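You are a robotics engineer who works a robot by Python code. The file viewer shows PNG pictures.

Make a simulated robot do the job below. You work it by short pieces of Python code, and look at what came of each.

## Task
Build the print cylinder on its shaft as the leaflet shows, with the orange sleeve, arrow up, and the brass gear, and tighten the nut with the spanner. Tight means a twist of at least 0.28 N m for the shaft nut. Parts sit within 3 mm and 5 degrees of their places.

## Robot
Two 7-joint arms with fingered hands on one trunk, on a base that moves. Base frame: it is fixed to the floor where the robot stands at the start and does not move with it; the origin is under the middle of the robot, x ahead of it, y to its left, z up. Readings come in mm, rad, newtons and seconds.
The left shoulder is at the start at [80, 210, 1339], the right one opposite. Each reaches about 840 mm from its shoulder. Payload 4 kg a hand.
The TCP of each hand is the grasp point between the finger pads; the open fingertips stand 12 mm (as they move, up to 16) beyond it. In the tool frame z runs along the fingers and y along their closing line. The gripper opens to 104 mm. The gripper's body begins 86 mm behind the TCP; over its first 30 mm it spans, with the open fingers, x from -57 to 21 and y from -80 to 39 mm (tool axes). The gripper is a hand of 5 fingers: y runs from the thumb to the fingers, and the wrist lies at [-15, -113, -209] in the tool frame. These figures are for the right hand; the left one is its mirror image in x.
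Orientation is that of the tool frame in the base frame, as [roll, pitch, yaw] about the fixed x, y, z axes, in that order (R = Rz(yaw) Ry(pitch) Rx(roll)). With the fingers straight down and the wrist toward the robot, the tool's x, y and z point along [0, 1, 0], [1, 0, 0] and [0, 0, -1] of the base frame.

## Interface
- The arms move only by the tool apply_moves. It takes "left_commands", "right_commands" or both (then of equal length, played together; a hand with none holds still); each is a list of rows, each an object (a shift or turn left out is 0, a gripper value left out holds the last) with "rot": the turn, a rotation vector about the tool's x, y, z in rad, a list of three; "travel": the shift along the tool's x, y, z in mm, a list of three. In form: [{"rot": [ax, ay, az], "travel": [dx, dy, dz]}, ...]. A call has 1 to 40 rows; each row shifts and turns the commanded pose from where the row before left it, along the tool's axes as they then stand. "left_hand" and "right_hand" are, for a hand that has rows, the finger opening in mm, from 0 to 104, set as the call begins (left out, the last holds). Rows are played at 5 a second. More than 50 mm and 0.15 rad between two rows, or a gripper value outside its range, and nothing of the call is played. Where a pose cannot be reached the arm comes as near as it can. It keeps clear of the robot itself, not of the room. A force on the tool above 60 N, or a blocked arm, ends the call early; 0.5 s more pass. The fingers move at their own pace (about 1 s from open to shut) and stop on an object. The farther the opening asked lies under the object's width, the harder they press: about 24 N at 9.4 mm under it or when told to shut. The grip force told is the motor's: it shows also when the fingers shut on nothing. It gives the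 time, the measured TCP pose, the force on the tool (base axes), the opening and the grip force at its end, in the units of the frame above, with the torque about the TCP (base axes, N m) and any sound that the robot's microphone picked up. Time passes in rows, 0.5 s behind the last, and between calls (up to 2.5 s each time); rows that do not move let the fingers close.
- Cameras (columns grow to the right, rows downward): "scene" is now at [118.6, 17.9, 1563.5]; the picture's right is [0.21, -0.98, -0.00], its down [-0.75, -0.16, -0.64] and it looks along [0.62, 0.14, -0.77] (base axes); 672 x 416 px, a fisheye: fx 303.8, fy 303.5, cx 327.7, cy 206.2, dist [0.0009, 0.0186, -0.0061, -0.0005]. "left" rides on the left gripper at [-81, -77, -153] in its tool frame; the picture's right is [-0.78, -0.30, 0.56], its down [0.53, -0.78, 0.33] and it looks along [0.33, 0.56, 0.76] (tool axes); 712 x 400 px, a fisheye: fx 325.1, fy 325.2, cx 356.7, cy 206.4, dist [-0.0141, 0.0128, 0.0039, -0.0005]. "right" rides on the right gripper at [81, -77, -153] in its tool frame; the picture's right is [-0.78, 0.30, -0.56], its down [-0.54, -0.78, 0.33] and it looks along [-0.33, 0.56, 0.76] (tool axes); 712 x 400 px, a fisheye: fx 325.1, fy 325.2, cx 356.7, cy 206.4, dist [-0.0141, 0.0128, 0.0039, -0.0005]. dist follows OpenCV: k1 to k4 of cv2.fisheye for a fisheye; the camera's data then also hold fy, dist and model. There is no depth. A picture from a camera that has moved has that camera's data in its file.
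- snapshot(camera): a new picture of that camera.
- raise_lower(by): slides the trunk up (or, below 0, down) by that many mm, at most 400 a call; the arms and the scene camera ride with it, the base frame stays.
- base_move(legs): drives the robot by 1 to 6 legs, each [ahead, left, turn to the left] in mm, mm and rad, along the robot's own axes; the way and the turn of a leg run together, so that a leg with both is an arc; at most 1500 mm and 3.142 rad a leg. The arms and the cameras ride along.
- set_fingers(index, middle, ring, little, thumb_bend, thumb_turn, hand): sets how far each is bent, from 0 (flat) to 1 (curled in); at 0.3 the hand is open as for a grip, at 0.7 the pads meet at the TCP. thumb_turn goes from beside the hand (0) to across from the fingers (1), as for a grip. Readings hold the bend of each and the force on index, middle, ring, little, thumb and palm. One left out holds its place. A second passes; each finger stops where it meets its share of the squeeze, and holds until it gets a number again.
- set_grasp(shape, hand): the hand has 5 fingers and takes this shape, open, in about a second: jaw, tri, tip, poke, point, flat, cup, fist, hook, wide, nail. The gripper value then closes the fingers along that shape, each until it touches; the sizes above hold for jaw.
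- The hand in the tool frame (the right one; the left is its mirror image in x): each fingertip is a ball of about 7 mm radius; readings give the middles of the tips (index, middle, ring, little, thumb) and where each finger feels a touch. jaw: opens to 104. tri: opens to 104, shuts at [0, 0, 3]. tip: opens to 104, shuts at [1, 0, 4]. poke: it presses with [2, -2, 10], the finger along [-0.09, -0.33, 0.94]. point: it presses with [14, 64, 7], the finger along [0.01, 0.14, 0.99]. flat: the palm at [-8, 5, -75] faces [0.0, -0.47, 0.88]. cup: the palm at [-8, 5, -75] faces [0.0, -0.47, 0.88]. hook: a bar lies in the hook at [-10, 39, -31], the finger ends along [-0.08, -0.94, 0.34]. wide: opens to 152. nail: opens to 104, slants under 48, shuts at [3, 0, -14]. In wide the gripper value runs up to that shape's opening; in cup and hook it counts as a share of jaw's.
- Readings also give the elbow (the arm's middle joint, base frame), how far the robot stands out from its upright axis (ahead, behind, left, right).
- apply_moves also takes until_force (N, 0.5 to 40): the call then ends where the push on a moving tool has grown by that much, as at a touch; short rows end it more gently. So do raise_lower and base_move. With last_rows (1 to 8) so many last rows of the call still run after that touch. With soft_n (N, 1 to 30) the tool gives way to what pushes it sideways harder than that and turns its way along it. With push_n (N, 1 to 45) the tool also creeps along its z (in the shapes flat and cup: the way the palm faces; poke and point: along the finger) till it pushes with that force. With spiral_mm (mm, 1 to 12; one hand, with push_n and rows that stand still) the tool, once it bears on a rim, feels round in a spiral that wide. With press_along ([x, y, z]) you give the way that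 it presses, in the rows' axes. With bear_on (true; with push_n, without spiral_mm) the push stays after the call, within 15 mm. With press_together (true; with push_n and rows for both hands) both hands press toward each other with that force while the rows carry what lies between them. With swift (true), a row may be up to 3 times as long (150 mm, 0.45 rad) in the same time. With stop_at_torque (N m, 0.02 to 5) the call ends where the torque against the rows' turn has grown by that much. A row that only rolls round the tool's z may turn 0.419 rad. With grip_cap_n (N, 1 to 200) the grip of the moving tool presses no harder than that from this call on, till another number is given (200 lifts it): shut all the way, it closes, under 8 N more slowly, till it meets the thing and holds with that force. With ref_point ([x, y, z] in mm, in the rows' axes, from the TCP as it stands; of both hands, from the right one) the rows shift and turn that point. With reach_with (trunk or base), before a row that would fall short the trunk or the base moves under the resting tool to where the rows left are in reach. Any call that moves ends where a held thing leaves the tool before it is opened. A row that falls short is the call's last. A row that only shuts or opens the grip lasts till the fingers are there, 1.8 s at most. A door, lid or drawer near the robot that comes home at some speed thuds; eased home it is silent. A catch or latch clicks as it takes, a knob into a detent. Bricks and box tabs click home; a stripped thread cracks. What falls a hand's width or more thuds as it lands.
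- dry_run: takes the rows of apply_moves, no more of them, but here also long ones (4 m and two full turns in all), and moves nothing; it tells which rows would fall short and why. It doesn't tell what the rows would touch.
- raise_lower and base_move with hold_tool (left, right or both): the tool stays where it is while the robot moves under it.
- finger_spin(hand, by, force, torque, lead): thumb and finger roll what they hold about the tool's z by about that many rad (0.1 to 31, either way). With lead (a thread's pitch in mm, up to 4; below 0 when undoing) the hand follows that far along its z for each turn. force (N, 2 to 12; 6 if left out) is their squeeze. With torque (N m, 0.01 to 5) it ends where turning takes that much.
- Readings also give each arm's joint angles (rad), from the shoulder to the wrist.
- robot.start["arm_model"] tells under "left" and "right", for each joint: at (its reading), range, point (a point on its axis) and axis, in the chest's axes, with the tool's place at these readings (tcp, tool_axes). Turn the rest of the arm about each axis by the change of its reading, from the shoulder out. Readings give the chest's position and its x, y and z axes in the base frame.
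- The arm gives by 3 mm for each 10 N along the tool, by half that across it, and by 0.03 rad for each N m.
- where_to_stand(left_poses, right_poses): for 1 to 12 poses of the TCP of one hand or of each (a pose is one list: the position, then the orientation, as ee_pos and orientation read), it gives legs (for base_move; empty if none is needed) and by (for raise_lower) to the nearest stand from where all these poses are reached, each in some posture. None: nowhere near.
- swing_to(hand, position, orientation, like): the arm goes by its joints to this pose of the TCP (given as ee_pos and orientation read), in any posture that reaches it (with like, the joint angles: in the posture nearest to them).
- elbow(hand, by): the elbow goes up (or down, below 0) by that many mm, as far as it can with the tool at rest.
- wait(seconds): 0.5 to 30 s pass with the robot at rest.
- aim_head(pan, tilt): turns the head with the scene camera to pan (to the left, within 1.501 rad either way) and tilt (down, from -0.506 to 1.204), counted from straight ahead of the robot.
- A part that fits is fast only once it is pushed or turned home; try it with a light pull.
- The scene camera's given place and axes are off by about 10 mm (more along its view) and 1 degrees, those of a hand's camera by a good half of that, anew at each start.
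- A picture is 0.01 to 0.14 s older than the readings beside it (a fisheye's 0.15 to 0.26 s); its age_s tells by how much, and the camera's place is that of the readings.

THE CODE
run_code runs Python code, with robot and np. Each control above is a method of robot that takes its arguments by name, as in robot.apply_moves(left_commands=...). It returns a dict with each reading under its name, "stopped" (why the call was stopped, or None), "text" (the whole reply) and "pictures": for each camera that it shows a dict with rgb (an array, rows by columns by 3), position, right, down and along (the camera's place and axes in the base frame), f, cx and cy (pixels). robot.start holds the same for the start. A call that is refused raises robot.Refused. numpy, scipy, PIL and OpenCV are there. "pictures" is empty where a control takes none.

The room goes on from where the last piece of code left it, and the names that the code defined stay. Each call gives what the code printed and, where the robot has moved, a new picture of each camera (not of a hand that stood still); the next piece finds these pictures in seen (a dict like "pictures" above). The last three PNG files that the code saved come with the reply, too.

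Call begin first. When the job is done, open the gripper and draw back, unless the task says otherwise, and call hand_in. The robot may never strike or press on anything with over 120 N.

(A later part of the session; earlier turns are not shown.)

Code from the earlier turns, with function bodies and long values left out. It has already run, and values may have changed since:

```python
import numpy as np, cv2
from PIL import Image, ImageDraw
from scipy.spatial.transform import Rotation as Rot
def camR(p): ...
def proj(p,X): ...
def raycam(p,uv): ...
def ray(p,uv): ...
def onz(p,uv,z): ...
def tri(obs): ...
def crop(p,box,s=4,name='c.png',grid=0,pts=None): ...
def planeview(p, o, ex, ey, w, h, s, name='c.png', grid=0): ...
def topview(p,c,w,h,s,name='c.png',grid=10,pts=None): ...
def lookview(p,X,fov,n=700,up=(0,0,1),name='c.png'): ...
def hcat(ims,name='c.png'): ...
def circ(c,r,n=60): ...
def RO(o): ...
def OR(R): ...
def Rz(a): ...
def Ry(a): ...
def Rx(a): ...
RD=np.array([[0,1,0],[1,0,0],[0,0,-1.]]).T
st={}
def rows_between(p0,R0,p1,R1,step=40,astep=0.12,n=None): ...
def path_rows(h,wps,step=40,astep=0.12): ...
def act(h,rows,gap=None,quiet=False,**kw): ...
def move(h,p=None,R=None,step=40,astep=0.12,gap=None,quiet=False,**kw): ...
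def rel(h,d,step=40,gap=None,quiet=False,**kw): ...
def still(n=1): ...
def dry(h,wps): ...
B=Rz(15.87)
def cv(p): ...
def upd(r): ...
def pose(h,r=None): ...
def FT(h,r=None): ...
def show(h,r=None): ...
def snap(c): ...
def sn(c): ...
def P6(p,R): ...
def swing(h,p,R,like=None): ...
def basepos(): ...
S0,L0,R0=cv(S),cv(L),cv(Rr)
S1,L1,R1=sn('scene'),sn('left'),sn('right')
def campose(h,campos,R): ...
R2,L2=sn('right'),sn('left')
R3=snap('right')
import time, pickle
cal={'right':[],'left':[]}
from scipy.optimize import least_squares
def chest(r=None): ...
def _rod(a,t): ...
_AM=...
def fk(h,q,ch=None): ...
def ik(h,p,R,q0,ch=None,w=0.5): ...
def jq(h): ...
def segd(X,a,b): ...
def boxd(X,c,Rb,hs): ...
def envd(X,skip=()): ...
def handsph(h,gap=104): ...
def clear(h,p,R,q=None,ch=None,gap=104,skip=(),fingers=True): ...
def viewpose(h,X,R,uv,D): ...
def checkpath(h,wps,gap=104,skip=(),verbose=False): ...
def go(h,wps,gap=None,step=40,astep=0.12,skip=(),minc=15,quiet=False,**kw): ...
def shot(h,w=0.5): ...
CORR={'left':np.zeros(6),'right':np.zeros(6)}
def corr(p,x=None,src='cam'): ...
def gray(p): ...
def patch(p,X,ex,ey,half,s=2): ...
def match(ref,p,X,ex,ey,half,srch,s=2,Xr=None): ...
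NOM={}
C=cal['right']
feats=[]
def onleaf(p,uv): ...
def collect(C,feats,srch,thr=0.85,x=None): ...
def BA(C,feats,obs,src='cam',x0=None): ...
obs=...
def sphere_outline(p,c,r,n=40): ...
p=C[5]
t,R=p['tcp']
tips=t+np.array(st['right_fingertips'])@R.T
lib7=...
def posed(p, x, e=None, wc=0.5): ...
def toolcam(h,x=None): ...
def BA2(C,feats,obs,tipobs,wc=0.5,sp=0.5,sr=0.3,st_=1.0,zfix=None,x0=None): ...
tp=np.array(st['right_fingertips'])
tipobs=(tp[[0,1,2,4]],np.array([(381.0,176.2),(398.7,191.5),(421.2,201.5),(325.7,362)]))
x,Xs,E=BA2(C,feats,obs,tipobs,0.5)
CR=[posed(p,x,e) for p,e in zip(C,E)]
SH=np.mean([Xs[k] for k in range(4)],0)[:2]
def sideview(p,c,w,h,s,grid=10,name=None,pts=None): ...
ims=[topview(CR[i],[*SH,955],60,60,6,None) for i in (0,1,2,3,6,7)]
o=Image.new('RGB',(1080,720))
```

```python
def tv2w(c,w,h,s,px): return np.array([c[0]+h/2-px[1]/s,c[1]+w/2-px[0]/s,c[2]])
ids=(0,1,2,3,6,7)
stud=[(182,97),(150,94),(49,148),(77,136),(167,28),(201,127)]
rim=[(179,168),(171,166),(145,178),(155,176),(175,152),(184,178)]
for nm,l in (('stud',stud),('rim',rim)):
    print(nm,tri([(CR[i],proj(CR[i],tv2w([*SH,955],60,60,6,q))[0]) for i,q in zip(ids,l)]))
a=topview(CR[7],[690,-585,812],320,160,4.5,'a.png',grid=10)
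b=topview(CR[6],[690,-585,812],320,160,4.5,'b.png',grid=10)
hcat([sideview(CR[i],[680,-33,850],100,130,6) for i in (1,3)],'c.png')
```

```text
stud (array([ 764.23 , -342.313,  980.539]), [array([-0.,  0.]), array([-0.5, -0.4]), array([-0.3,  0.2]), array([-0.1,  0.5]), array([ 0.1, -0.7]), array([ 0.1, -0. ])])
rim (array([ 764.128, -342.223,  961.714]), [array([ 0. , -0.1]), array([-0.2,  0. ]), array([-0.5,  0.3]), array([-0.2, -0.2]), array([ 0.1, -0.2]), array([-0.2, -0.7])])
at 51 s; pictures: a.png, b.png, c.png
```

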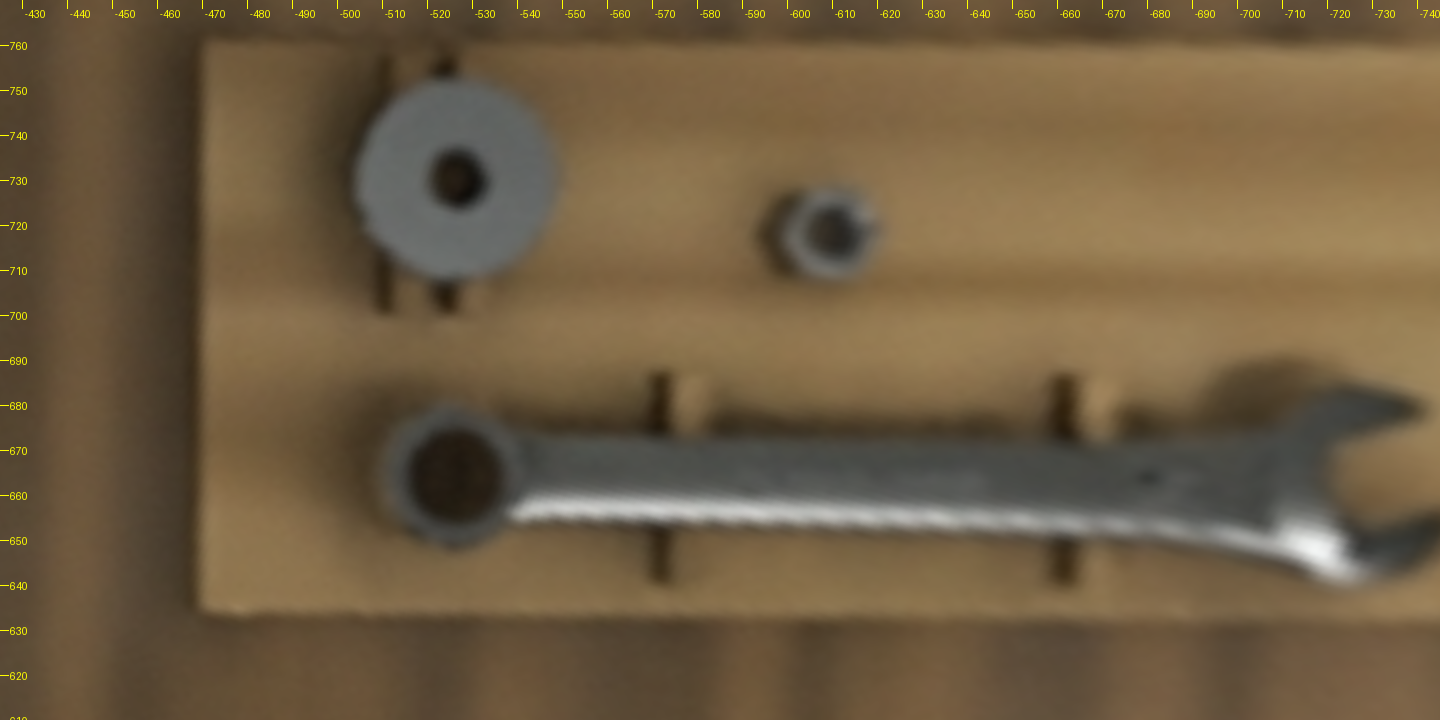

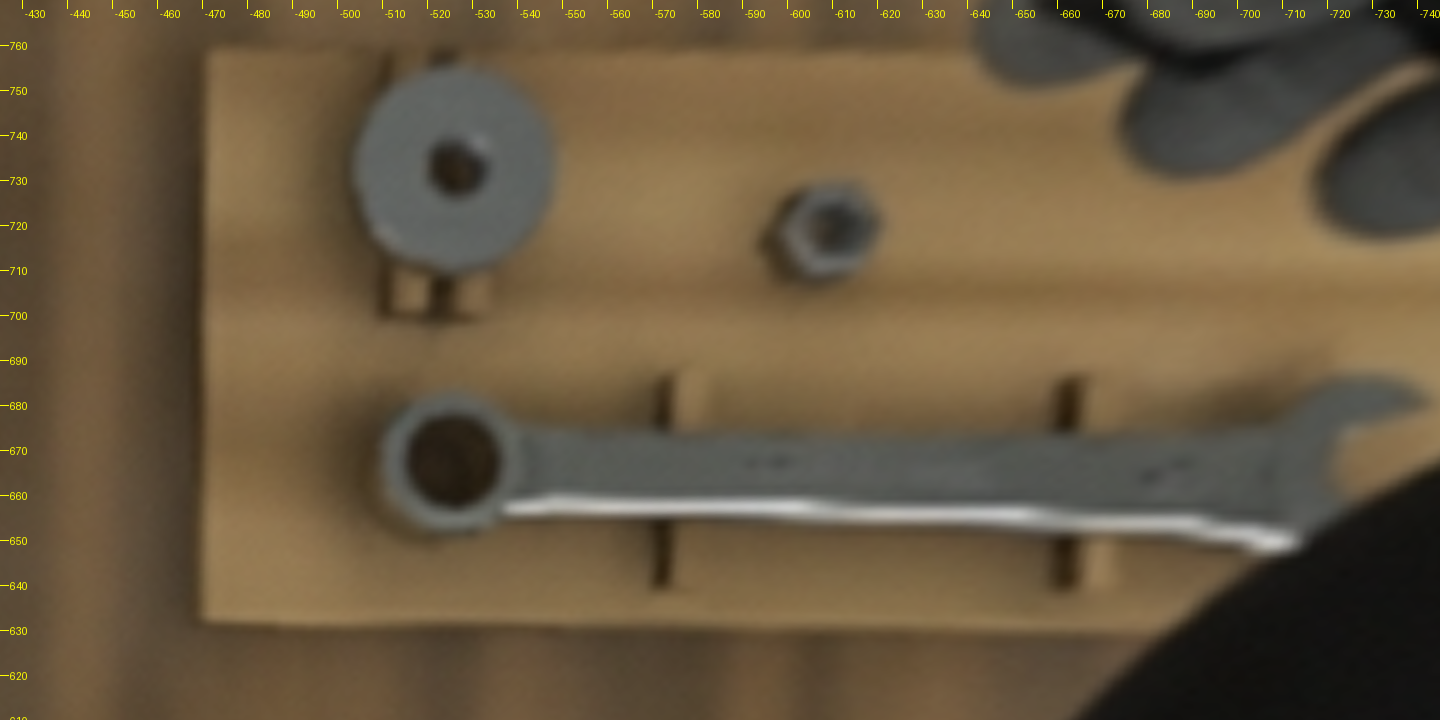

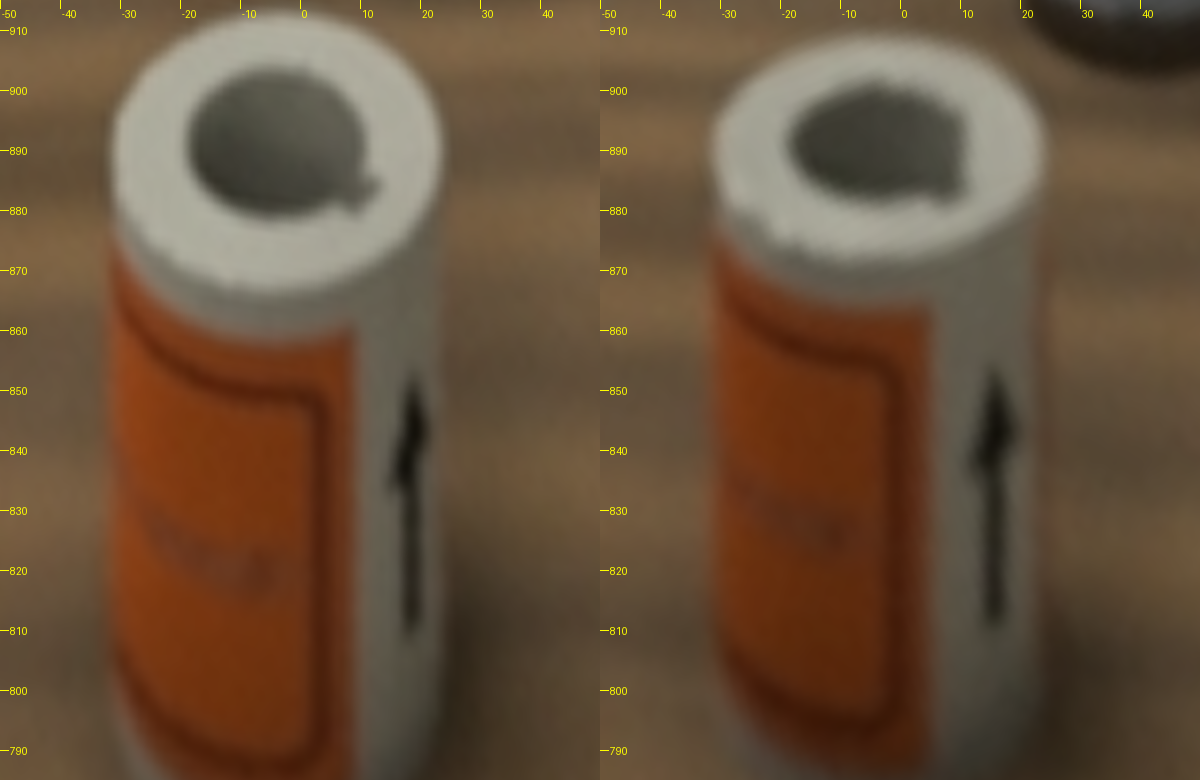

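```python
SH=np.array([764.2,-342.3]); ZT=802.
OBS={'shaft':([*SH,802],[*SH,966],17),'green':([956,-375,802],[956,-375,870],34),'orange':([680,-33,802],[680,-33,870],34)}
go('right',[([680,-560,1080],RD)])
print(jq('right'))
for sh in ('jaw','tri','tip','nail'):
    upd(robot.set_grasp(shape=sh,hand='right'))
    for g in (80,56,20):
        r=act('right',still(1),gap=g,quiet=True); print(sh,g,r['right_finger_gap'],r['right_fingertips'],r['right_bend'])
upd(robot.set_grasp(shape='tri',hand='right')); act('right',still(1),gap=56)
```

```text
r t 52.8 pos [ 670.9 -522.1 1078.7] rot [ -2.7   0.6 -14.2] F [-0.2 -1.1 -0.7] T [-0.02 -0.01  0.02] gap 103.9 grip 0.0 ff [0.0, 0.1, 0.0, 0.1, 0.0, 0.1] | stop: None
    right hand out of reach, approached as far as the arm can: row 6 (row 6: joint 1, 2 at its end (1 is at the shoulder); short by 5.0 mm and 0.035 rad) / right joints allow a turn about the tool's z of: [1.047, 0.0]
[ 1.855 -1.159 -1.585  2.11  -0.93  -1.216 -0.562]
jaw 80 80.8 [[6.5, 46.6, 3.2], [-11.1, 47.2, 3.8], [-27.2, 47.7, -0.6], [-42.5, 47.6, -14.1], [-0.2, -47.1, 2.6]] [0.39, 0.39, 0.39, 0.4, 0.39, 0.99]
jaw 56 55.0 [[5.3, 35.9, 3.6], [-11.8, 34.6, 4.2], [-27.0, 36.4, 0.3], [-42.6, 37.9, -12.0], [0.2, -35.7, 2.4]] [0.49, 0.49, 0.48, 0.48, 0.49, 1.0]
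jaw 20 19.6 [[6.8, 12.9, 2.6], [-11.5, 15.5, 3.6], [-26.9, 18.8, 0.0], [-43.4, 19.7, -12.7], [1.2, -13.0, 2.4]] [0.66, 0.64, 0.62, 0.62, 0.62, 1.0]
tri 80 81.3 [[8.2, 46.7, 3.3], [-9.4, 46.3, 3.9], [-25.4, -6.9, -56.0], [-35.7, -7.6, -61.8], [0.6, -46.0, 4.5]] [0.39, 0.4, 0.95, 0.96, 0.38, 0.99]
tri 56 55.4 [[9.2, 35.3, 4.4], [-8.8, 34.7, 4.2], [-24.8, -6.7, -54.7], [-35.5, -8.1, -62.1], [-0.3, -36.0, 2.4]] [0.48, 0.49, 0.95, 0.96, 0.49, 1.0]
tri 20 20.5 [[7.9, 15.8, 3.9], [-8.4, 15.4, 4.0], [-24.5, -7.4, -55.5], [-36.3, -7.5, -62.3], [0.2, -16.8, 2.2]] [0.63, 0.63, 0.95, 0.97, 0.62, 1.0]
tip 80 82.7 [[0.0, 46.3, 5.3], [-8.7, -4.4, -47.3], [-25.6, -6.7, -55.8], [-36.6, -8.7, -62.5], [0.1, -46.9, 4.8]] [0.39, 0.93, 0.95, 0.96, 0.38, 0.99]
tip 56 54.9 [[-0.4, 34.4, 4.2], [-7.4, -3.8, -46.5], [-24.9, -7.1, -54.7], [-36.0, -7.9, -61.8], [0.0, -35.7, 2.8]] [0.48, 0.93, 0.95, 0.96, 0.5, 1.0]
tip 20 18.3 [[-0.1, 17.1, 3.7], [-8.6, -4.5, -47.0], [-25.2, -7.9, -56.0], [-36.0, -7.9, -61.8], [0.6, -17.7, 3.3]] [0.62, 0.93, 0.95, 0.96, 0.63, 1.0]
nail 80 80.5 [[-0.1, 46.3, 3.3], [-8.6, -4.5, -47.0], [-24.8, -7.1, -54.2], [-35.7, -8.0, -63.1], [1.9, -46.5, 3.0]] [0.4, 0.93, 0.95, 0.96, 0.39, 0.99]
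nail 56 56.4 [[-0.3, 34.8, -7.7], [-8.6, -4.5, -47.0], [-24.8, -7.1, -54.2], [-35.7, -8.0, -63.1], [-0.2, -35.6, -7.3]] [0.54, 0.93, 0.95, 0.96, 0.38, 1.0]
nail 20 19.2 [[3.1, 15.4, -15.0], [-9.9, -3.4, -48.6], [-24.8, -7.2, -56.3], [-35.7, -8.0, -63.1], [2.2, -16.7, -16.2]] [0.73, 0.93, 0.95, 0.97, 0.5, 1.0]
r t 75.3 pos [ 670.9 -521.5 1078.7] rot [ -2.8   0.5 -14.4] F [ 0.2 -0.5 -0.7] T [ 0.02  0.03 -0.02] gap 55.2 grip 0.1 ff [0.0, 0.1, 0.0, 0.0, 0.1, 0.0] | stop: None
    right joints allow a turn about the tool's z of: [1.047, 0.0]
at 75 s; pictures: scene, right
```

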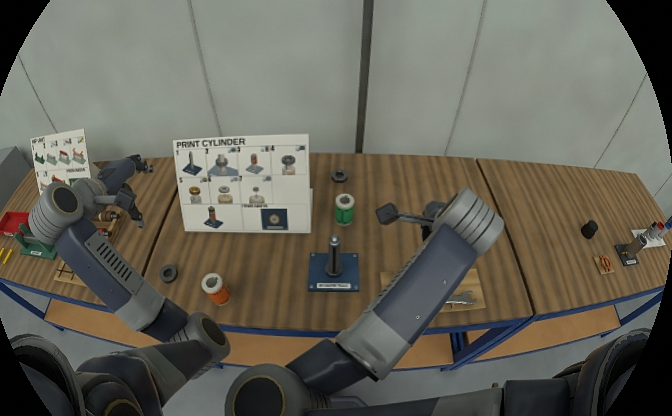

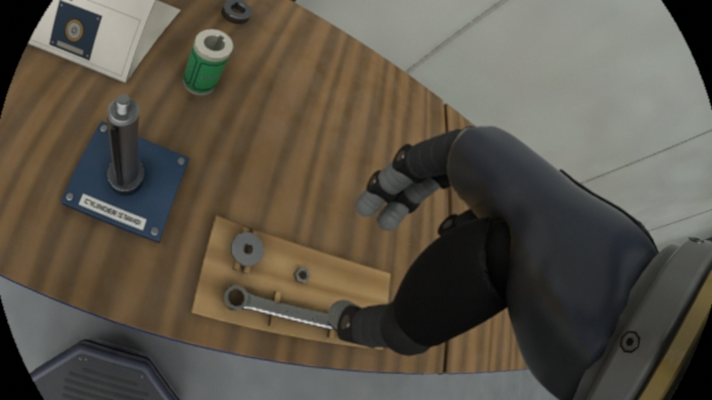

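```python
print(B.T@st['right_elbow'])
pR=np.array([740,-580,1100.]); RR=Ry(-10)@RD
q,e=ik('right',pR,RR,np.array([0.3,0.6,-0.5,1.8,0.1,-1.7,0.3])); print(q,e,fk('right',q)[2][3])
swing('right',pR,RR,like=q); print(jq('right'),B.T@st['right_elbow'])
```

```text
[ 361.853 -285.014 1216.1  ]
[ 0.509  0.425 -0.413  1.998  0.202 -1.557  0.039] 0.0011080667372097917 [ 398.913 -610.659 1056.413]
r t 79.9 pos [ 740.7 -580.5 1100.1] rot [ -0.1 -10.    0. ] F [0.1 0.7 0.3] T [0.02 0.   0.01] gap 55.5 grip 0.0 ff [0.0, 0.0, 0.1, 0.0, 0.0, 0.0] | stop: None
[ 0.826  0.52  -0.813  2.007  0.302 -1.515  0.211] [ 390.236 -663.502 1072.5  ]
at 80 s; pictures: scene, right
```

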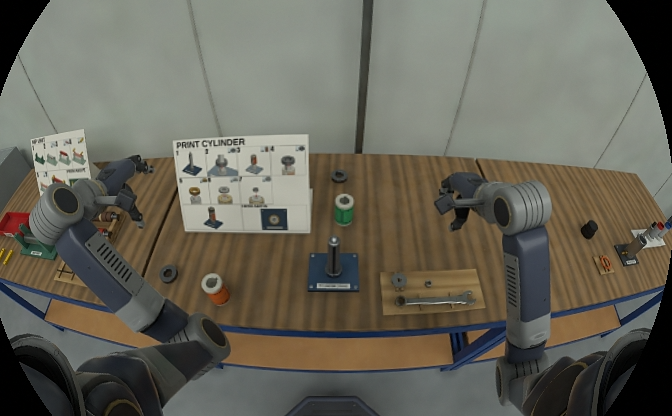

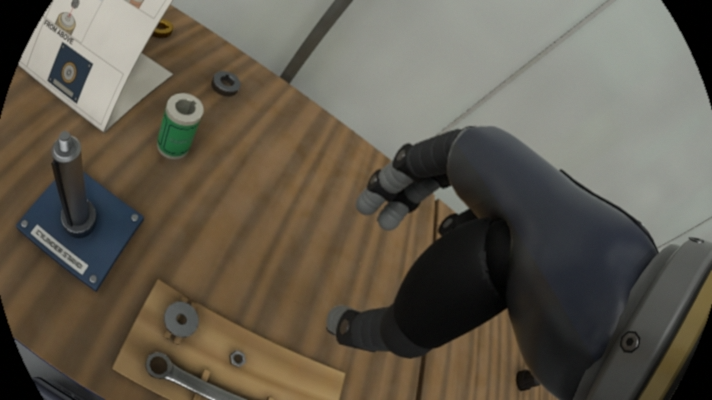

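```python
def cc(p,h='right'):
    q=dict(p); q['h']=h; q.pop('raw',None); return corr(q)
def shotc(h,w=0.5):
    p=shot(h,w); return posed(p,CORR[h])
r0,r1,r2,r3=[cc(p) for p in (R0,R1,R2,R3)]
print('TR',tri([(r3,(203,66.5)),(r1,(386,108)),(CR[1],(483,51)),(CR[2],(543,128))]))
print('BR',tri([(r3,(56,237)),(r1,(284,230)),(r2,(127,153)),(CR[0],(222,125)),(CR[1],(300,164)),(CR[2],(326,176))]))
print('BL',tri([(r3,(32,60)),(r1,(113,115)),(CR[3],(288,97))]))
print('TL',onleaf(CR[3],(410,44)))
print('foot',tri([(r3,(169,208)),(r2,(184,90)),(CR[0],(282,55)),(CR[3],(385,285))]))
print('strut',onz(r3,[(147,171),(100,179)],805))
print('gear',onz(r3,(190,145.5),819),'ring2',tri([(r3,(226.5,243)),(r2,(232,95)),(r1,(361,164))]))
print('orange',tri([(r1,(107,251)),(r0,(83,109)),(CR[1],(107,20)),(CR[3],(190,70))]))
print('ring1',tri([(r1,(53,175)),(r0,(30,84)),(CR[3],(224,63))]))
print('back edge',onz(r3,[(330,297),(194,80)],802),'front edge',onz(CR[6],[(30,290),(250,303)],802))
a=topview(r3,[1150,-260,818],300,160,4,'a.png',grid=20)
a=topview(r1,[730,140,817],100,100,6,None,grid=20)
b=topview(r1,[676,-35,890],100,100,6,None,grid=20); hcat([a,b],'b.png')
```

```text
TR (array([1048.839, -270.373, 1064.647]), [array([ 1.5, -1.3]), array([-0.9,  0.9]), array([0.1, 0.5]), array([ 0.1, -0.3])])
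BR (array([ 899.667, -271.754,  804.401]), [array([ 1.1, -1.5]), array([ 0.5, -0. ]), array([-0.5,  0.3]), array([0. , 0.3]), array([-0.4,  1. ]), array([-0.2, -0.2])])
BL (array([896.921, 148.03 , 802.618]), [array([ 0.7, -0.8]), array([-0.2,  0.6]), array([-0.3,  0.2])])
TL [1032.859  134.732 1064.15 ]
foot (array([1088.137, -270.109,  805.916]), [array([ 0.5, -2.6]), array([-0.1,  0.3]), array([-0.2,  1.9]), array([0.4, 0.4])])
strut [[1075.777 -194.112  805.   ]
 [ 989.949 -193.652  805.   ]]
gear [1173.091 -161.109  819.   ] ring2 (array([1147.203, -363.061,  813.195]), [array([-0.1, -1.2]), array([ 0.9, -0.1]), array([-0.6,  0.7])])
orange (array([676.098, -30.85 , 888.845]), [array([-0.4,  1.2]), array([-0.4, -1.2]), array([-0.2,  1.7]), array([ 0.7, -0.2])])
ring1 (array([731.045, 155.603, 812.14 ]), [array([0.2, 0.6]), array([-0.5, -0.4]), array([0. , 0.3])])
back edge [[1280.388 -524.634  802.   ]
 [1284.435   70.545  802.   ]] front edge [[ 598.939 -208.398  802.   ]
 [ 593.112 -454.261  802.   ]]
at 80 s; pictures: a.png, b.png
```

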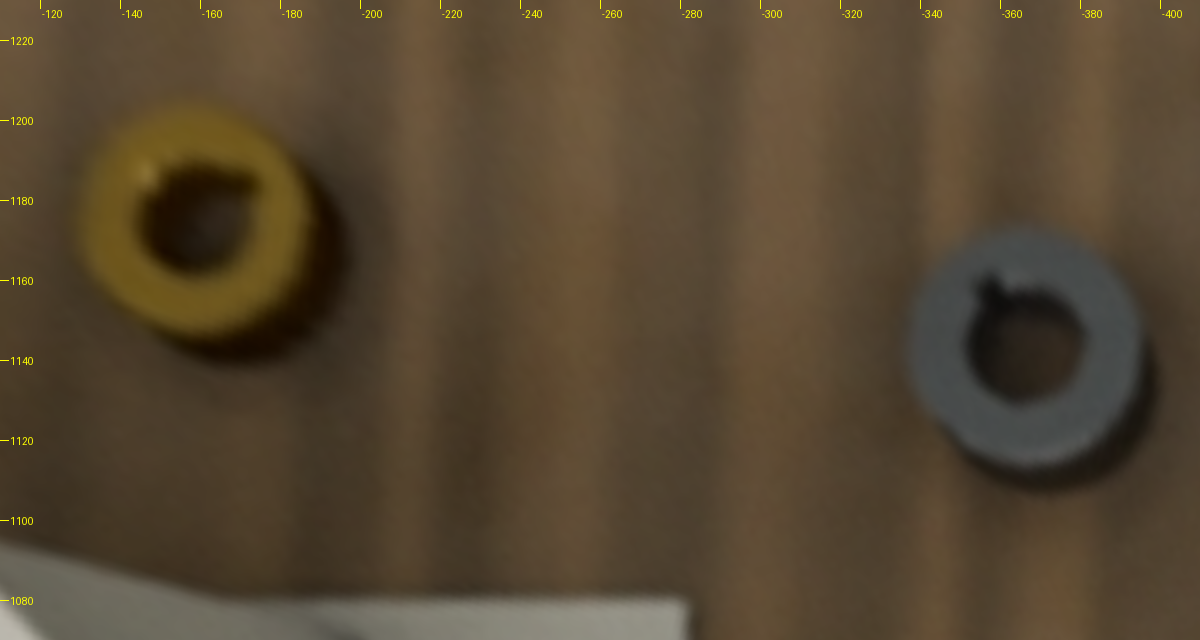

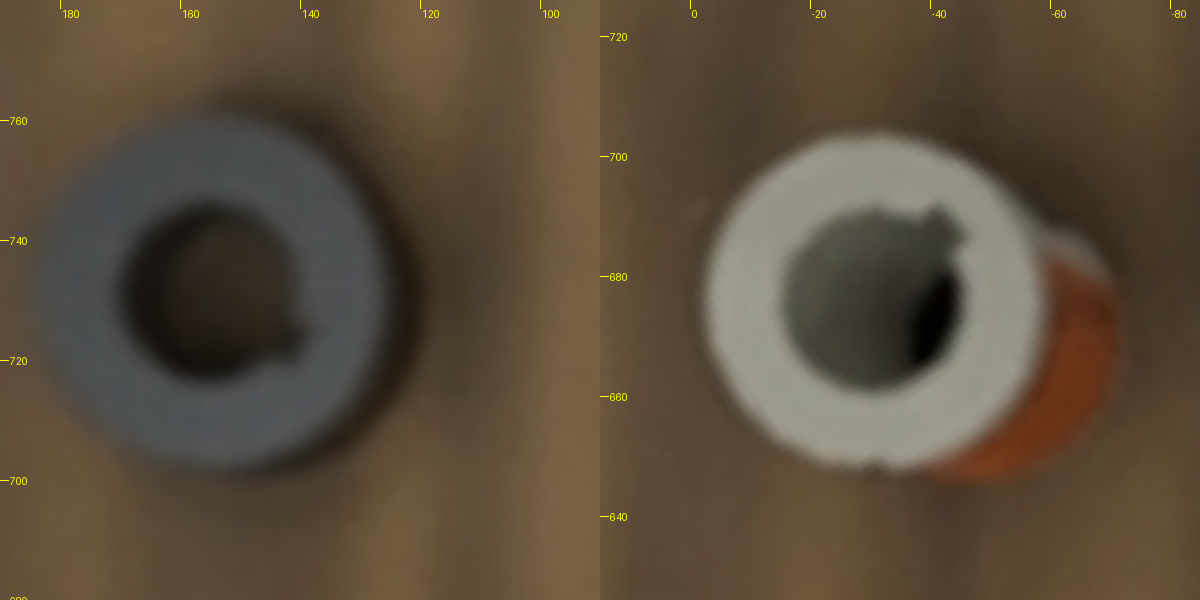

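```python
lib8=r'''
ZT=802.
_LU=np.array([1049-899,0,1064.5-804.]); _LL=np.linalg.norm(_LU); _LU/=_LL
_RL=np.array([[-_LU[2],0,_LU[0]],[0,1,0],_LU]).T
def envd(X,skip=()):
    d={'table':boxd(X,[939,0,ZT-25],np.eye(3),[344,2000,25]),'wall':1295-X[:,0],
       'leaflet':boxd(X,np.array([899,-61,804.])+_LU*_LL/2,_RL,[3,211,_LL/2]),
       'strut':boxd(X,[1035,-61,890],np.eye(3),[45,135,88])}
    for k,(a,b,r) in OBS.items(): d[k]=segd(X,a,b)-r
    return {k:v for k,v in d.items() if k not in skip}
def handsph(h,gap=104,shape=None):
    shape=shape or st[h+'_shape']; g=gap/2+7; S=[]
    nout={'tip':1,'nail':1,'tri':2}.get(shape,4); xs=(6,-11,-28,-43) if nout!=1 else (0,-11,-28,-43)
    for i,x in enumerate(xs):
        z0=3 if x>-40 else -18
        if i<nout: S+=[[x,g,z0,7.5],[x,(g+62)/2,-25,11],[x,52,-50,12],[x*0.9,33,-78,15]]
        else: S+=[[x*0.9,-6,-52,9],[x,12,-24-4*i,10],[x,25,-48-2*i,12],[x*0.9,33,-78,15]]
    S+=[[0,-g,2,7.5],[3,-(g+60)/2,-25,12],[5,-56,-55,14],[5,-50,-85,20]]
    S+=[[-15,0,-105,38],[-15,-30,-112,42],[-15,-55,-135,42],[-15,-85,-170,42],[81,-77,-148,30],[50,-80,-165,16]]
    S=np.array(S,float)
    if h=='left': S[:,0]*=-1
    return S
def armsph(h,q,ch,gap,shape=None):
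    p,R,pts=fk(h,q,ch); S=handsph(h,gap,shape); t=np.linspace(0,1,9)[:,None]
    X=np.vstack([p+S[:,:3]@R.T,pts[1]+t*(pts[3]-pts[1]),pts[3]+t*(pts[5]-pts[3])])
    return p,R,pts,X,np.r_[S[:,3],[65]*9,[62,58,52,50,48,48,48,50,54]]
def chat(u,v,psi,z): return np.array([u,v,z])+Rz(psi)@np.array([4.,0,0]),Rz(psi)
'''
open('lib8.py','w').write(lib8); exec(lib8)
GEAR=np.array([1174,-160,812.])
def solve_reach(h,target,ub,seed,rollmax=(25,40),want=60):
    rng=np.random.default_rng(seed); m=_AM[h]; sg=1 if h=='right' else -1
    def f(z):
        q=z[:7]; ch=chat(ub,z[7]*100,z[8]*57.3,z[9]*100)
        p,R,pts,X,r=armsph(h,q,ch,80,'tip'); d=envd(X)
        res=[(p-target),[200*R[2,1]]]
        roll=np.degrees(np.arcsin(R[2,0]))*sg   # + index side up
        res.append([5*max(0,roll-rollmax[0]),5*max(0,-roll-rollmax[1]),0.05*roll,100*max(0,R[2,2]+0.5)])
        for k,v in d.items():
            c=v-r
            if k=='table': c=c[20:]; res.append(0.3*np.maximum(0,30-c))
            else: res.append(0.15*np.maximum(0,want-c))
        res.append([30*max(0,0.55-q[3])]); res.append(30*np.maximum(0,m['rng'][:,0]+0.2-q)); res.append(30*np.maximum(0,q-m['rng'][:,1]+0.2))
        return np.concatenate(res)
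    z0=np.r_[rng.uniform(-1,1),rng.uniform(0.8,1.6),rng.uniform(-1.5,1.5),0.7,rng.uniform(-1.5,1.5),rng.uniform(-1.6,-0.5),rng.uniform(-1.5,1.5),rng.uniform(-8,-3),sg*rng.uniform(0.2,1.3),rng.uniform(10,12)]
    s=least_squares(f,z0,max_nfev=80); z=s.x; ch=chat(ub,z[7]*100,z[8]*57.3,z[9]*100)
    p,R,pts,X,r=armsph(h,z[:7],ch,80,'tip'); d=envd(X)
    return dict(cost=s.cost,h=h,q=z[:7],base=(ub,z[7]*100,z[8]*57.3,z[9]*100),R=R,err=np.linalg.norm(p-target),yaw=np.degrees(np.arctan2(R[1,1],R[0,1])),roll=np.degrees(np.arcsin(R[2,0]))*sg,cl={k:round(float((v-r).min())) for k,v in d.items() if k in('leaflet','strut','green','wall')},pts=pts)
t0=time.time(); sols=[]
for h in('right','left'):
    for s in range(10): sols.append(solve_reach(h,GEAR,312,s))
sols.sort(key=lambda s:s['cost'])
for s in sols[:14]: print(s['h'],round(s['cost'],1),'base',np.round(s['base']),'yaw %.0f roll %.0f err %.1f'%(s['yaw'],s['roll'],s['err']),s['cl'],s['q'].round(2),s['pts'][[3,5]].round().tolist())
print(time.time()-t0)
```

```text
left 71.5 base [ 312. -431.  -69. 1039.] yaw 17 roll -40 err 3.1 {'wall': 50, 'leaflet': 29, 'strut': 36, 'green': 59} [ 1.2   1.55  1.95  0.43 -2.66 -0.72  0.06] [[837.0, -448.0, 1040.0], [1100.0, -315.0, 980.0]]
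right 173.9 base [ 312. -428.   69. 1040.] yaw 110 roll -40 err 5.2 {'wall': 93, 'leaflet': 28, 'strut': 7, 'green': 59} [ 1.2   1.55 -1.98  0.42 -0.34  0.87  0.98] [[837.0, -445.0, 1041.0], [1101.0, -314.0, 980.0]]
right 174.5 base [ 312. -431.   69. 1040.] yaw 109 roll -40 err 5.3 {'wall': 93, 'leaflet': 28, 'strut': 7, 'green': 56} [ 1.2   1.52 -1.87  0.42  2.67 -0.87 -2.13] [[836.0, -449.0, 1033.0], [1100.0, -314.0, 980.0]]
right 174.5 base [ 312. -431.   69. 1040.] yaw 109 roll -40 err 5.3 {'wall': 93, 'leaflet': 28, 'strut': 7, 'green': 56} [ 1.2   1.52 -1.87  0.42  2.67 -0.87 -2.13] [[836.0, -449.0, 1033.0], [1100.0, -314.0, 980.0]]
right 174.5 base [ 312. -431.   69. 1040.] yaw 109 roll -40 err 5.3 {'wall': 93, 'leaflet': 28, 'strut': 7, 'green': 56} [ 1.2   1.52 -1.87  0.42  2.67 -0.87 -2.13] [[836.0, -449.0, 1033.0], [1100.0, -314.0, 980.0]]
right 174.5 base [ 312. -431.   69. 1040.] yaw 109 roll -40 err 5.3 {'wall': 93, 'leaflet': 28, 'strut': 7, 'green': 56} [ 1.2   1.52 -1.87  0.42  2.67 -0.87 -2.13] [[836.0, -449.0, 1033.0], [1100.0, -314.0, 980.0]]
left 179.0 base [ 312. -426.  -69. 1095.] yaw 18 roll -40 err 4.6 {'wall': 51, 'leaflet': 1, 'strut': 36, 'green': 84} [ 1.5   1.5  -2.47  0.32  1.44 -0.88  0.51] [[821.0, -328.0, 1089.0], [1102.0, -318.0, 981.0]]
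left 179.0 base [ 312. -426.  -69. 1095.] yaw 18 roll -40 err 4.6 {'wall': 51, 'leaflet': 1, 'strut': 36, 'green': 84} [ 1.5   1.5  -2.47  0.32  1.44 -0.88  0.51] [[821.0, -328.0, 1089.0], [1102.0, -318.0, 981.0]]
right 209.1 base [ 312. -397.   69. 1065.] yaw 22 roll 25 err 4.8 {'wall': 50, 'leaflet': 13, 'strut': -11, 'green': 80} [ 1.21  1.54 -2.09  0.38  2.61 -0.75 -0.19] [[836.0, -415.0, 1066.0], [1106.0, -303.0, 994.0]]
left 311.2 base [ 312. -399.  -69. 1065.] yaw 102 roll 25 err 7.9 {'wall': 57, 'leaflet': 12, 'strut': 6, 'green': 78} [ 1.2   1.54  2.06  0.39  0.37  0.98 -1.24] [[837.0, -417.0, 1065.0], [1105.0, -301.0, 993.0]]
left 311.2 base [ 312. -399.  -69. 1065.] yaw 102 roll 25 err 7.9 {'wall': 57, 'leaflet': 12, 'strut': 6, 'green': 79} [ 1.2   1.54  2.06  0.39  0.37  0.98 -1.24] [[837.0, -417.0, 1065.0], [1105.0, -301.0, 993.0]]
left 311.4 base [ 312. -403.  -69. 1064.] yaw 102 roll 25 err 7.9 {'wall': 58, 'leaflet': 13, 'strut': 6, 'green': 75} [ 1.2   1.52  1.98  0.39 -2.67 -0.98  1.87] [[837.0, -422.0, 1058.0], [1105.0, -301.0, 993.0]]
left 311.4 base [ 312. -403.  -69. 1064.] yaw 102 roll 25 err 7.9 {'wall': 58, 'leaflet': 13, 'strut': 6, 'green': 75} [ 1.21  1.52  1.98  0.39 -2.67 -0.98  1.87] [[837.0, -422.0, 1058.0], [1105.0, -301.0, 993.0]]
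left 311.4 base [ 312. -403.  -69. 1064.] yaw 102 roll 25 err 7.9 {'wall': 58, 'leaflet': 13, 'strut': 6, 'green': 75} [ 1.21  1.52  1.98  0.39 -2.67 -0.98  1.87] [[837.0, -422.0, 1058.0], [1105.0, -301.0, 993.0]]
5.406795024871826
at 80 s; pictures: none, as the robot has not moved
```

```python
crop(CR[4],(0,100,360,400),4,'a.png',grid=20)
crop(CR[2],(0,60,200,400),3.5,'b.png',grid=20)
crop(CR[5],(0,100,480,400),3,'c.png',grid=20)
```

```text
at 80 s; pictures: a.png, b.png, c.png
```

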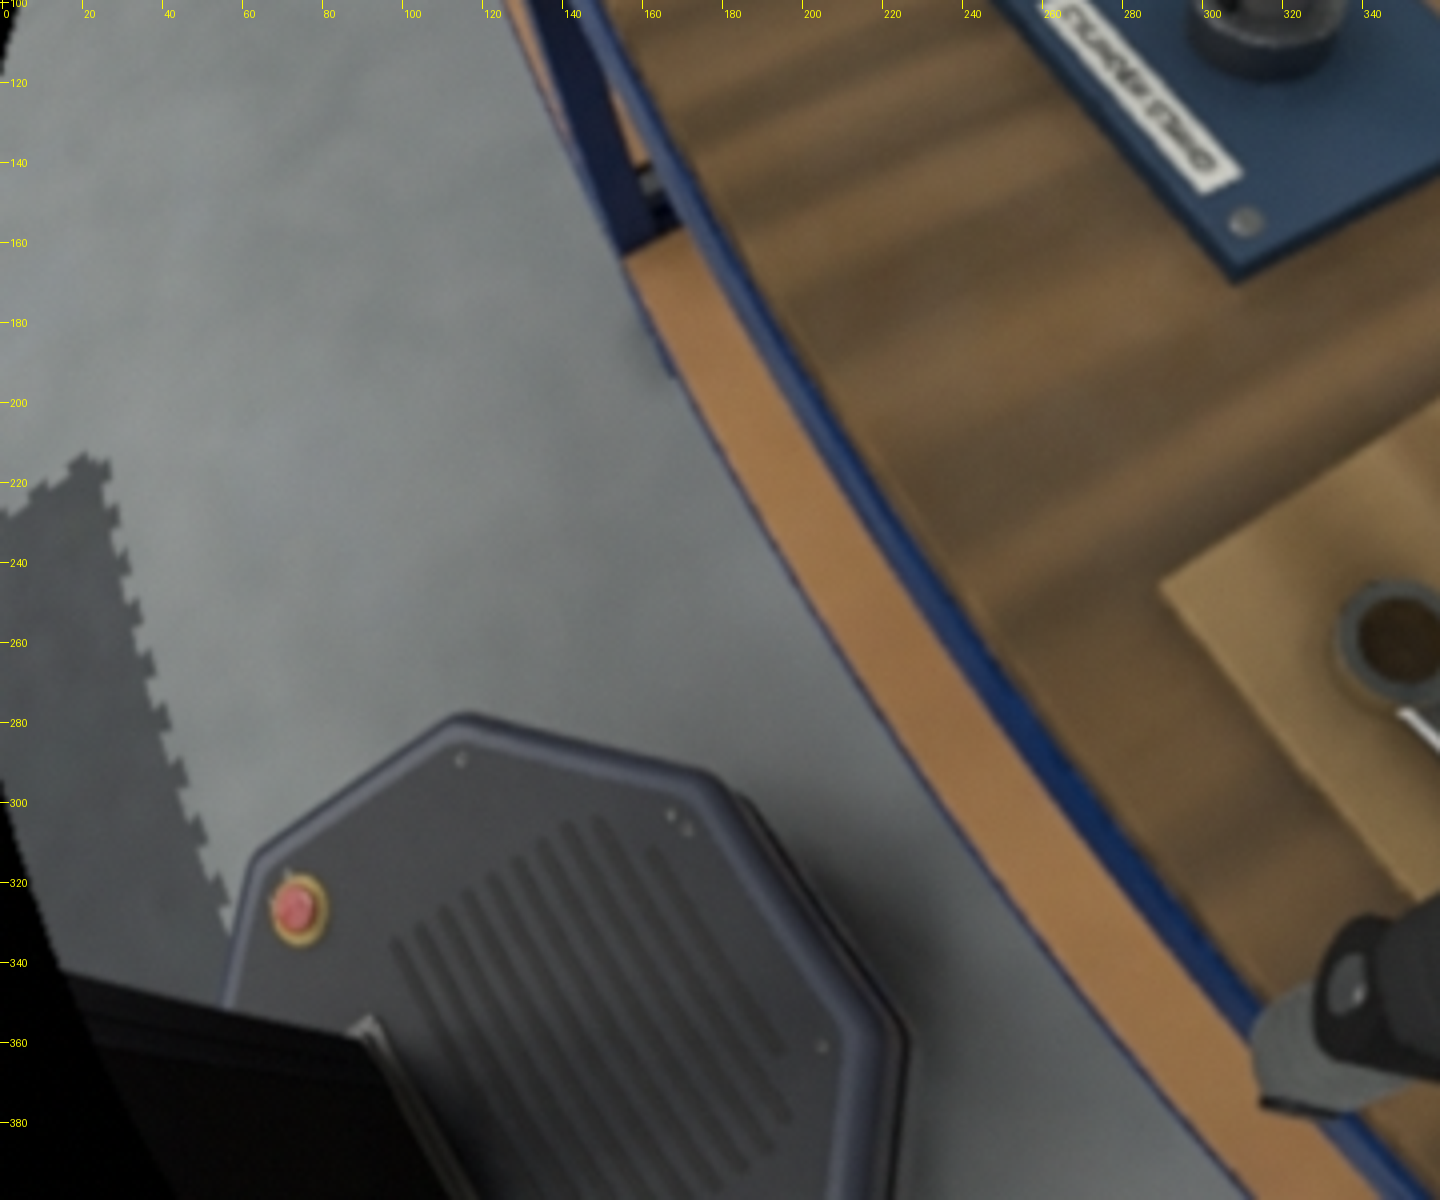

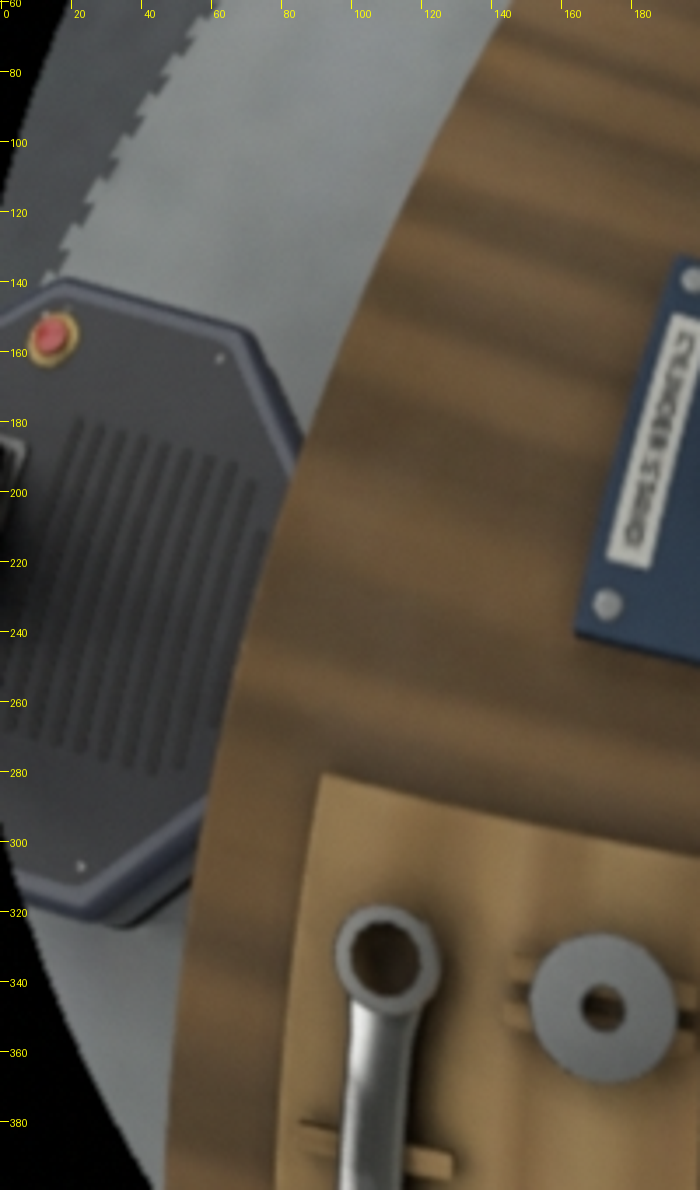

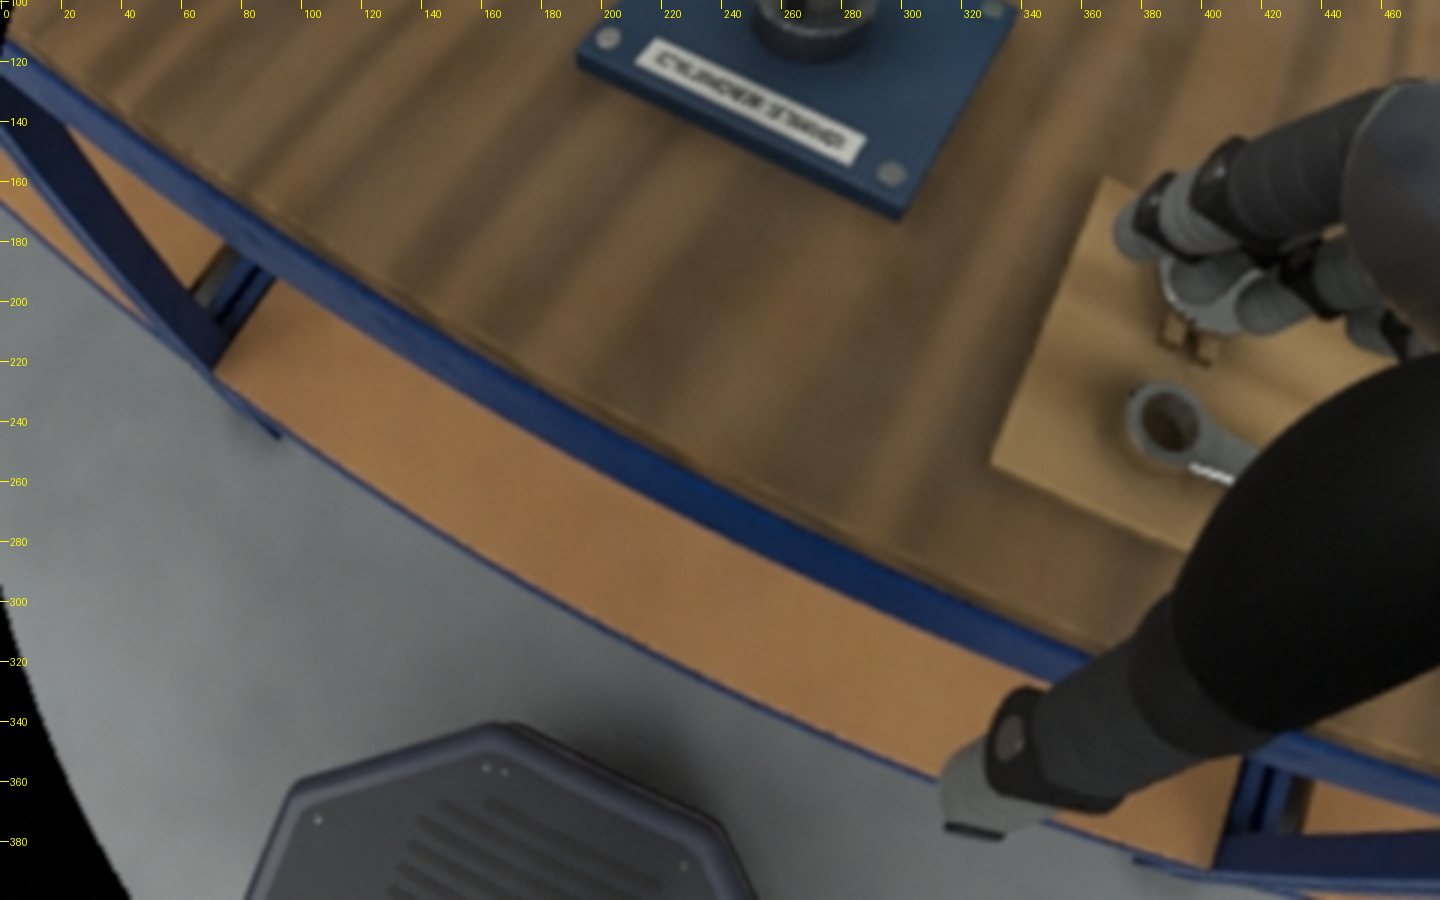

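```python
print(basepos())
print('dot',tri([(CR[4],(114.5,289)),(CR[2],(62.5,162)),(CR[5],(105.5,372.5))]))
print('estop',tri([(CR[4],(73,327)),(CR[2],(13.5,156))]))
zb=tri([(CR[4],(114.5,289)),(CR[2],(62.5,162)),(CR[5],(105.5,372.5))])[0][2]
print('corners',onz(CR[4],[(62,314),(115,277),(177,293),(221,358)],zb-5)-np.array([*basepos()[:2],0]))
print('skirt',onz(CR[4],[(186,298),(227,358)],60)-np.array([*basepos()[:2],0]))
print('col',onz(CR[4],[(92,354)],zb)-np.array([*basepos()[:2],0]))
print('shelf corner',tri([(CR[4],(155,164)),(CR[5],(71,223))]))
for z in (150,200,250): print(z,onz(CR[4],[(155,166),(230,298),(313,399)],z)[:,:2].ravel(),onz(CR[5],[(71,225),(200,312),(403,390)],z)[:,:2].ravel())
print('leg foot',onz(CR[4],(168,194),0),onz(CR[5],[(93,246),(377,386)],0))
```

```text
(np.float64(222.18037971898963), np.float64(-344.07086314874965), np.float64(0.34470560220229807))
dot (array([ 314.187, -134.617,  247.724]), [array([0.4, 0.1]), array([-0.2, -0.1]), array([-0.2, -0.1])])
estop (array([ 147.215, -162.709,  255.907]), [array([0.3, 0.1]), array([-0.1, -0.3])])
corners [[-100.561  240.41   242.724]
 [ 106.681  243.     242.724]
 [ 246.748  102.909  242.724]
 [ 249.515 -103.125  242.724]]
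skirt [[247.249 140.322  60.   ]
 [248.771 -89.856  60.   ]]
col [-59.266  91.905 247.724]
shelf corner (array([598.961, 195.296, 222.92 ]), [array([ 0.2, -0.3]), array([-0.1,  0.5])])
150 [ 598.589  249.239  588.063 -308.436  593.935 -678.931] [ 602.718  245.018  587.249 -274.841  593.601 -918.937]
200 [ 595.851  206.275  585.885 -321.687  591.444 -672.443] [ 597.663  208.551  583.02  -283.551  589.033 -893.255]
250 [ 593.112  163.31   583.707 -334.938  588.953 -665.954] [ 592.607  172.084  578.791 -292.26   584.464 -867.573]
leg foot [600.859 217.495   0.   ] [[ 602.108  218.112    0.   ]
 [ 594.928 -893.805    0.   ]]
at 80 s; pictures: none, as the robot has not moved
```

```python
OBS={'shaft':([*SH,802],[*SH,966],17),'green':([956,-375,802],[956,-375,870],34),'orange':([676,-31,802],[676,-31,870],34)}
X0=[*SH,812]
VL=[(Rz(0)@RD,(482,230),370),(Rz(-35)@RD,(462,250),370),(Rz(-65)@RD,(500,200),370),(Rz(-65)@Ry(-15)@RD,(520,300),380),(Rz(-30)@Rx(-15)@RD,(400,100),380),(Rz(20)@Ry(-10)@RD,(560,200),380)]
WL=[(viewpose('left',X0,R,uv,D),R) for R,uv,D in VL]
WL=[(np.array([max(p[0],690),p[1]+20,max(p[2],1010)+15]),R) for p,R in WL]
print(checkpath('left',WL,verbose=True))
```

```text
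[ 713. -261. 1025.] [-0.49  0.34  0.14  1.84 -0.25 -1.55  0.26] 0.0 (69.7, 'shaft', 'hand')
   [ 746. -272. 1025.] [-0.31  0.47  0.17  1.65  0.21 -1.53 -0.43] 0.0 (45.1, 'shaft', 'hand')
   [ 823. -220. 1025.] [-0.05  0.83  0.18  1.07  0.47 -1.64 -1.13] 0.0 (92.3, 'shaft', 'hand')
   [ 808. -274. 1052.] [-0.14  0.71  0.27  1.25  0.67 -1.58 -1.11] 0.0 (92.9, 'shaft', 'hand')
   [ 690. -143. 1025.] [-0.03  0.4   0.43  1.73  0.5  -1.83 -0.63] 0.0 (136.5, 'orange', 'hand')
   [ 690. -199. 1025.] [-0.52  0.12  0.12  1.99 -0.53 -1.46  0.61] 0.0 (147.2, 'shaft', 'hand')
((45.1, 'shaft', 'hand'), np.float64(0.0))
at 80 s; pictures: none, as the robot has not moved
```

```python
cal['left']=[]
for i,(p,R) in enumerate(WL):
    r=go('left',[(p,R)] if i else [([730,-200,1120],R),(p,R)]); print('   elbow',(B.T@st['left_elbow']).round(),jq('left'))
    if r['stopped']: break
    cal['left'].append(shot('left'))
CL=cal['left']
NOM['left']=(np.array([-81,-77,-153.5]),Rot.from_matrix([p['tcp'][1].T@camR(p) for p in CL]).mean().as_matrix())
ims=[Image.fromarray(p['rgb']) for p in CL]
o=Image.new('RGB',(712*2,400*3))
for i,im in enumerate(ims): o.paste(im,(712*(i%2),400*(i//2)))
o.save('a.png')
a=crop(CL[0],(255,130,365,215),6,None,grid=10); b=crop(CL[0],(330,300,440,385),6,None,grid=10); hcat([a,b],'b.png'); print(st['left_fingertips'])
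```

```text
l t 82.5 pos [ 707.9 -261.1 1022.4] rot [-0.1  0.1 -0.2] F [ 0.2 -0.2  0. ] T [-0.01  0.01 -0.02] gap 103.5 grip 0.0 ff [0.1, 0.1, 0.1, 0.1, 0.0, 0.1] | stop: None
    left joints allow a turn about the tool's z of: [3.84, -2.967]
   elbow [ 369. -169. 1048.] [-0.463  0.311  0.103  1.862 -0.234 -1.553  0.276]
l t 84.5 pos [ 750.6 -272.5 1027. ] rot [  0.2  -0.1 -35.3] F [-0.5 -0.5  0.1] T [ 0.02 -0.04  0.  ] gap 103.5 grip 0.0 ff [0.1, 0.1, 0.0, 0.1, 0.0, 0.0] | stop: None
    left joints allow a turn about the tool's z of: [2.793, -3.316]
   elbow [ 416. -165. 1062.] [-0.276  0.473  0.131  1.651  0.223 -1.532 -0.424]
l t 86.7 pos [ 823.3 -220.8 1026.7] rot [ -0.1   0.2 -65. ] F [-0.8 -0.1  0.3] T [-0.01  0.01  0.01] gap 103.5 grip 0.0 ff [0.0, 0.1, 0.1, 0.0, 0.1, 0.1] | stop: None
    left joints allow a turn about the tool's z of: [0.873, -3.142]
   elbow [ 511. -145. 1122.] [-0.044  0.826  0.157  1.089  0.485 -1.653 -1.114]
l t 88.2 pos [ 810.1 -274.6 1051.8] rot [  0.5 -14.9 -65.2] F [-0.3  0.4  0.5] T [ 0.04  0.03 -0.02] gap 103.5 grip 0.0 ff [0.1, 0.0, 0.0, 0.0, 0.0, 0.0] | stop: None
    left joints allow a turn about the tool's z of: [1.571, -3.84]
   elbow [ 483. -160. 1096.] [-0.129  0.7    0.251  1.271  0.677 -1.581 -1.101]
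l t 90.5 pos [ 688.3 -139.6 1025. ] rot [-15.3  -0.  -30.1] F [ 0.  -0.3  0.9] T [0.   0.01 0.04] gap 103.5 grip 0.1 ff [0.0, 0.1, 0.1, 0.0, 0.0, 0.1] | stop: None
    left joints allow a turn about the tool's z of: [2.793, -4.014]
   elbow [ 401. -140. 1051.] [ 0.016  0.387  0.391  1.751  0.531 -1.836 -0.623]
l t 93.2 pos [ 687.7 -202.9 1022.5] rot [  0.1 -10.1  20.7] F [0.5 0.2 0.8] T [ 0.   -0.03  0.01] gap 103.5 grip 0.1 ff [0.1, 0.0, 0.0, 0.0, 0.0, 0.0] | stop: None
    left joints allow a turn about the tool's z of: [4.538, -3.142]
   elbow [ 317. -138. 1036.] [-0.492  0.112  0.066  2.002 -0.55  -1.47   0.646]
[[-6.0, 57.9, 2.4], [11.6, 58.9, 3.8], [28.1, 59.7, 0.7], [43.0, 56.5, -18.8], [0.4, -59.0, 1.5]]
at 94 s; pictures: scene, left, a.png, b.png
```

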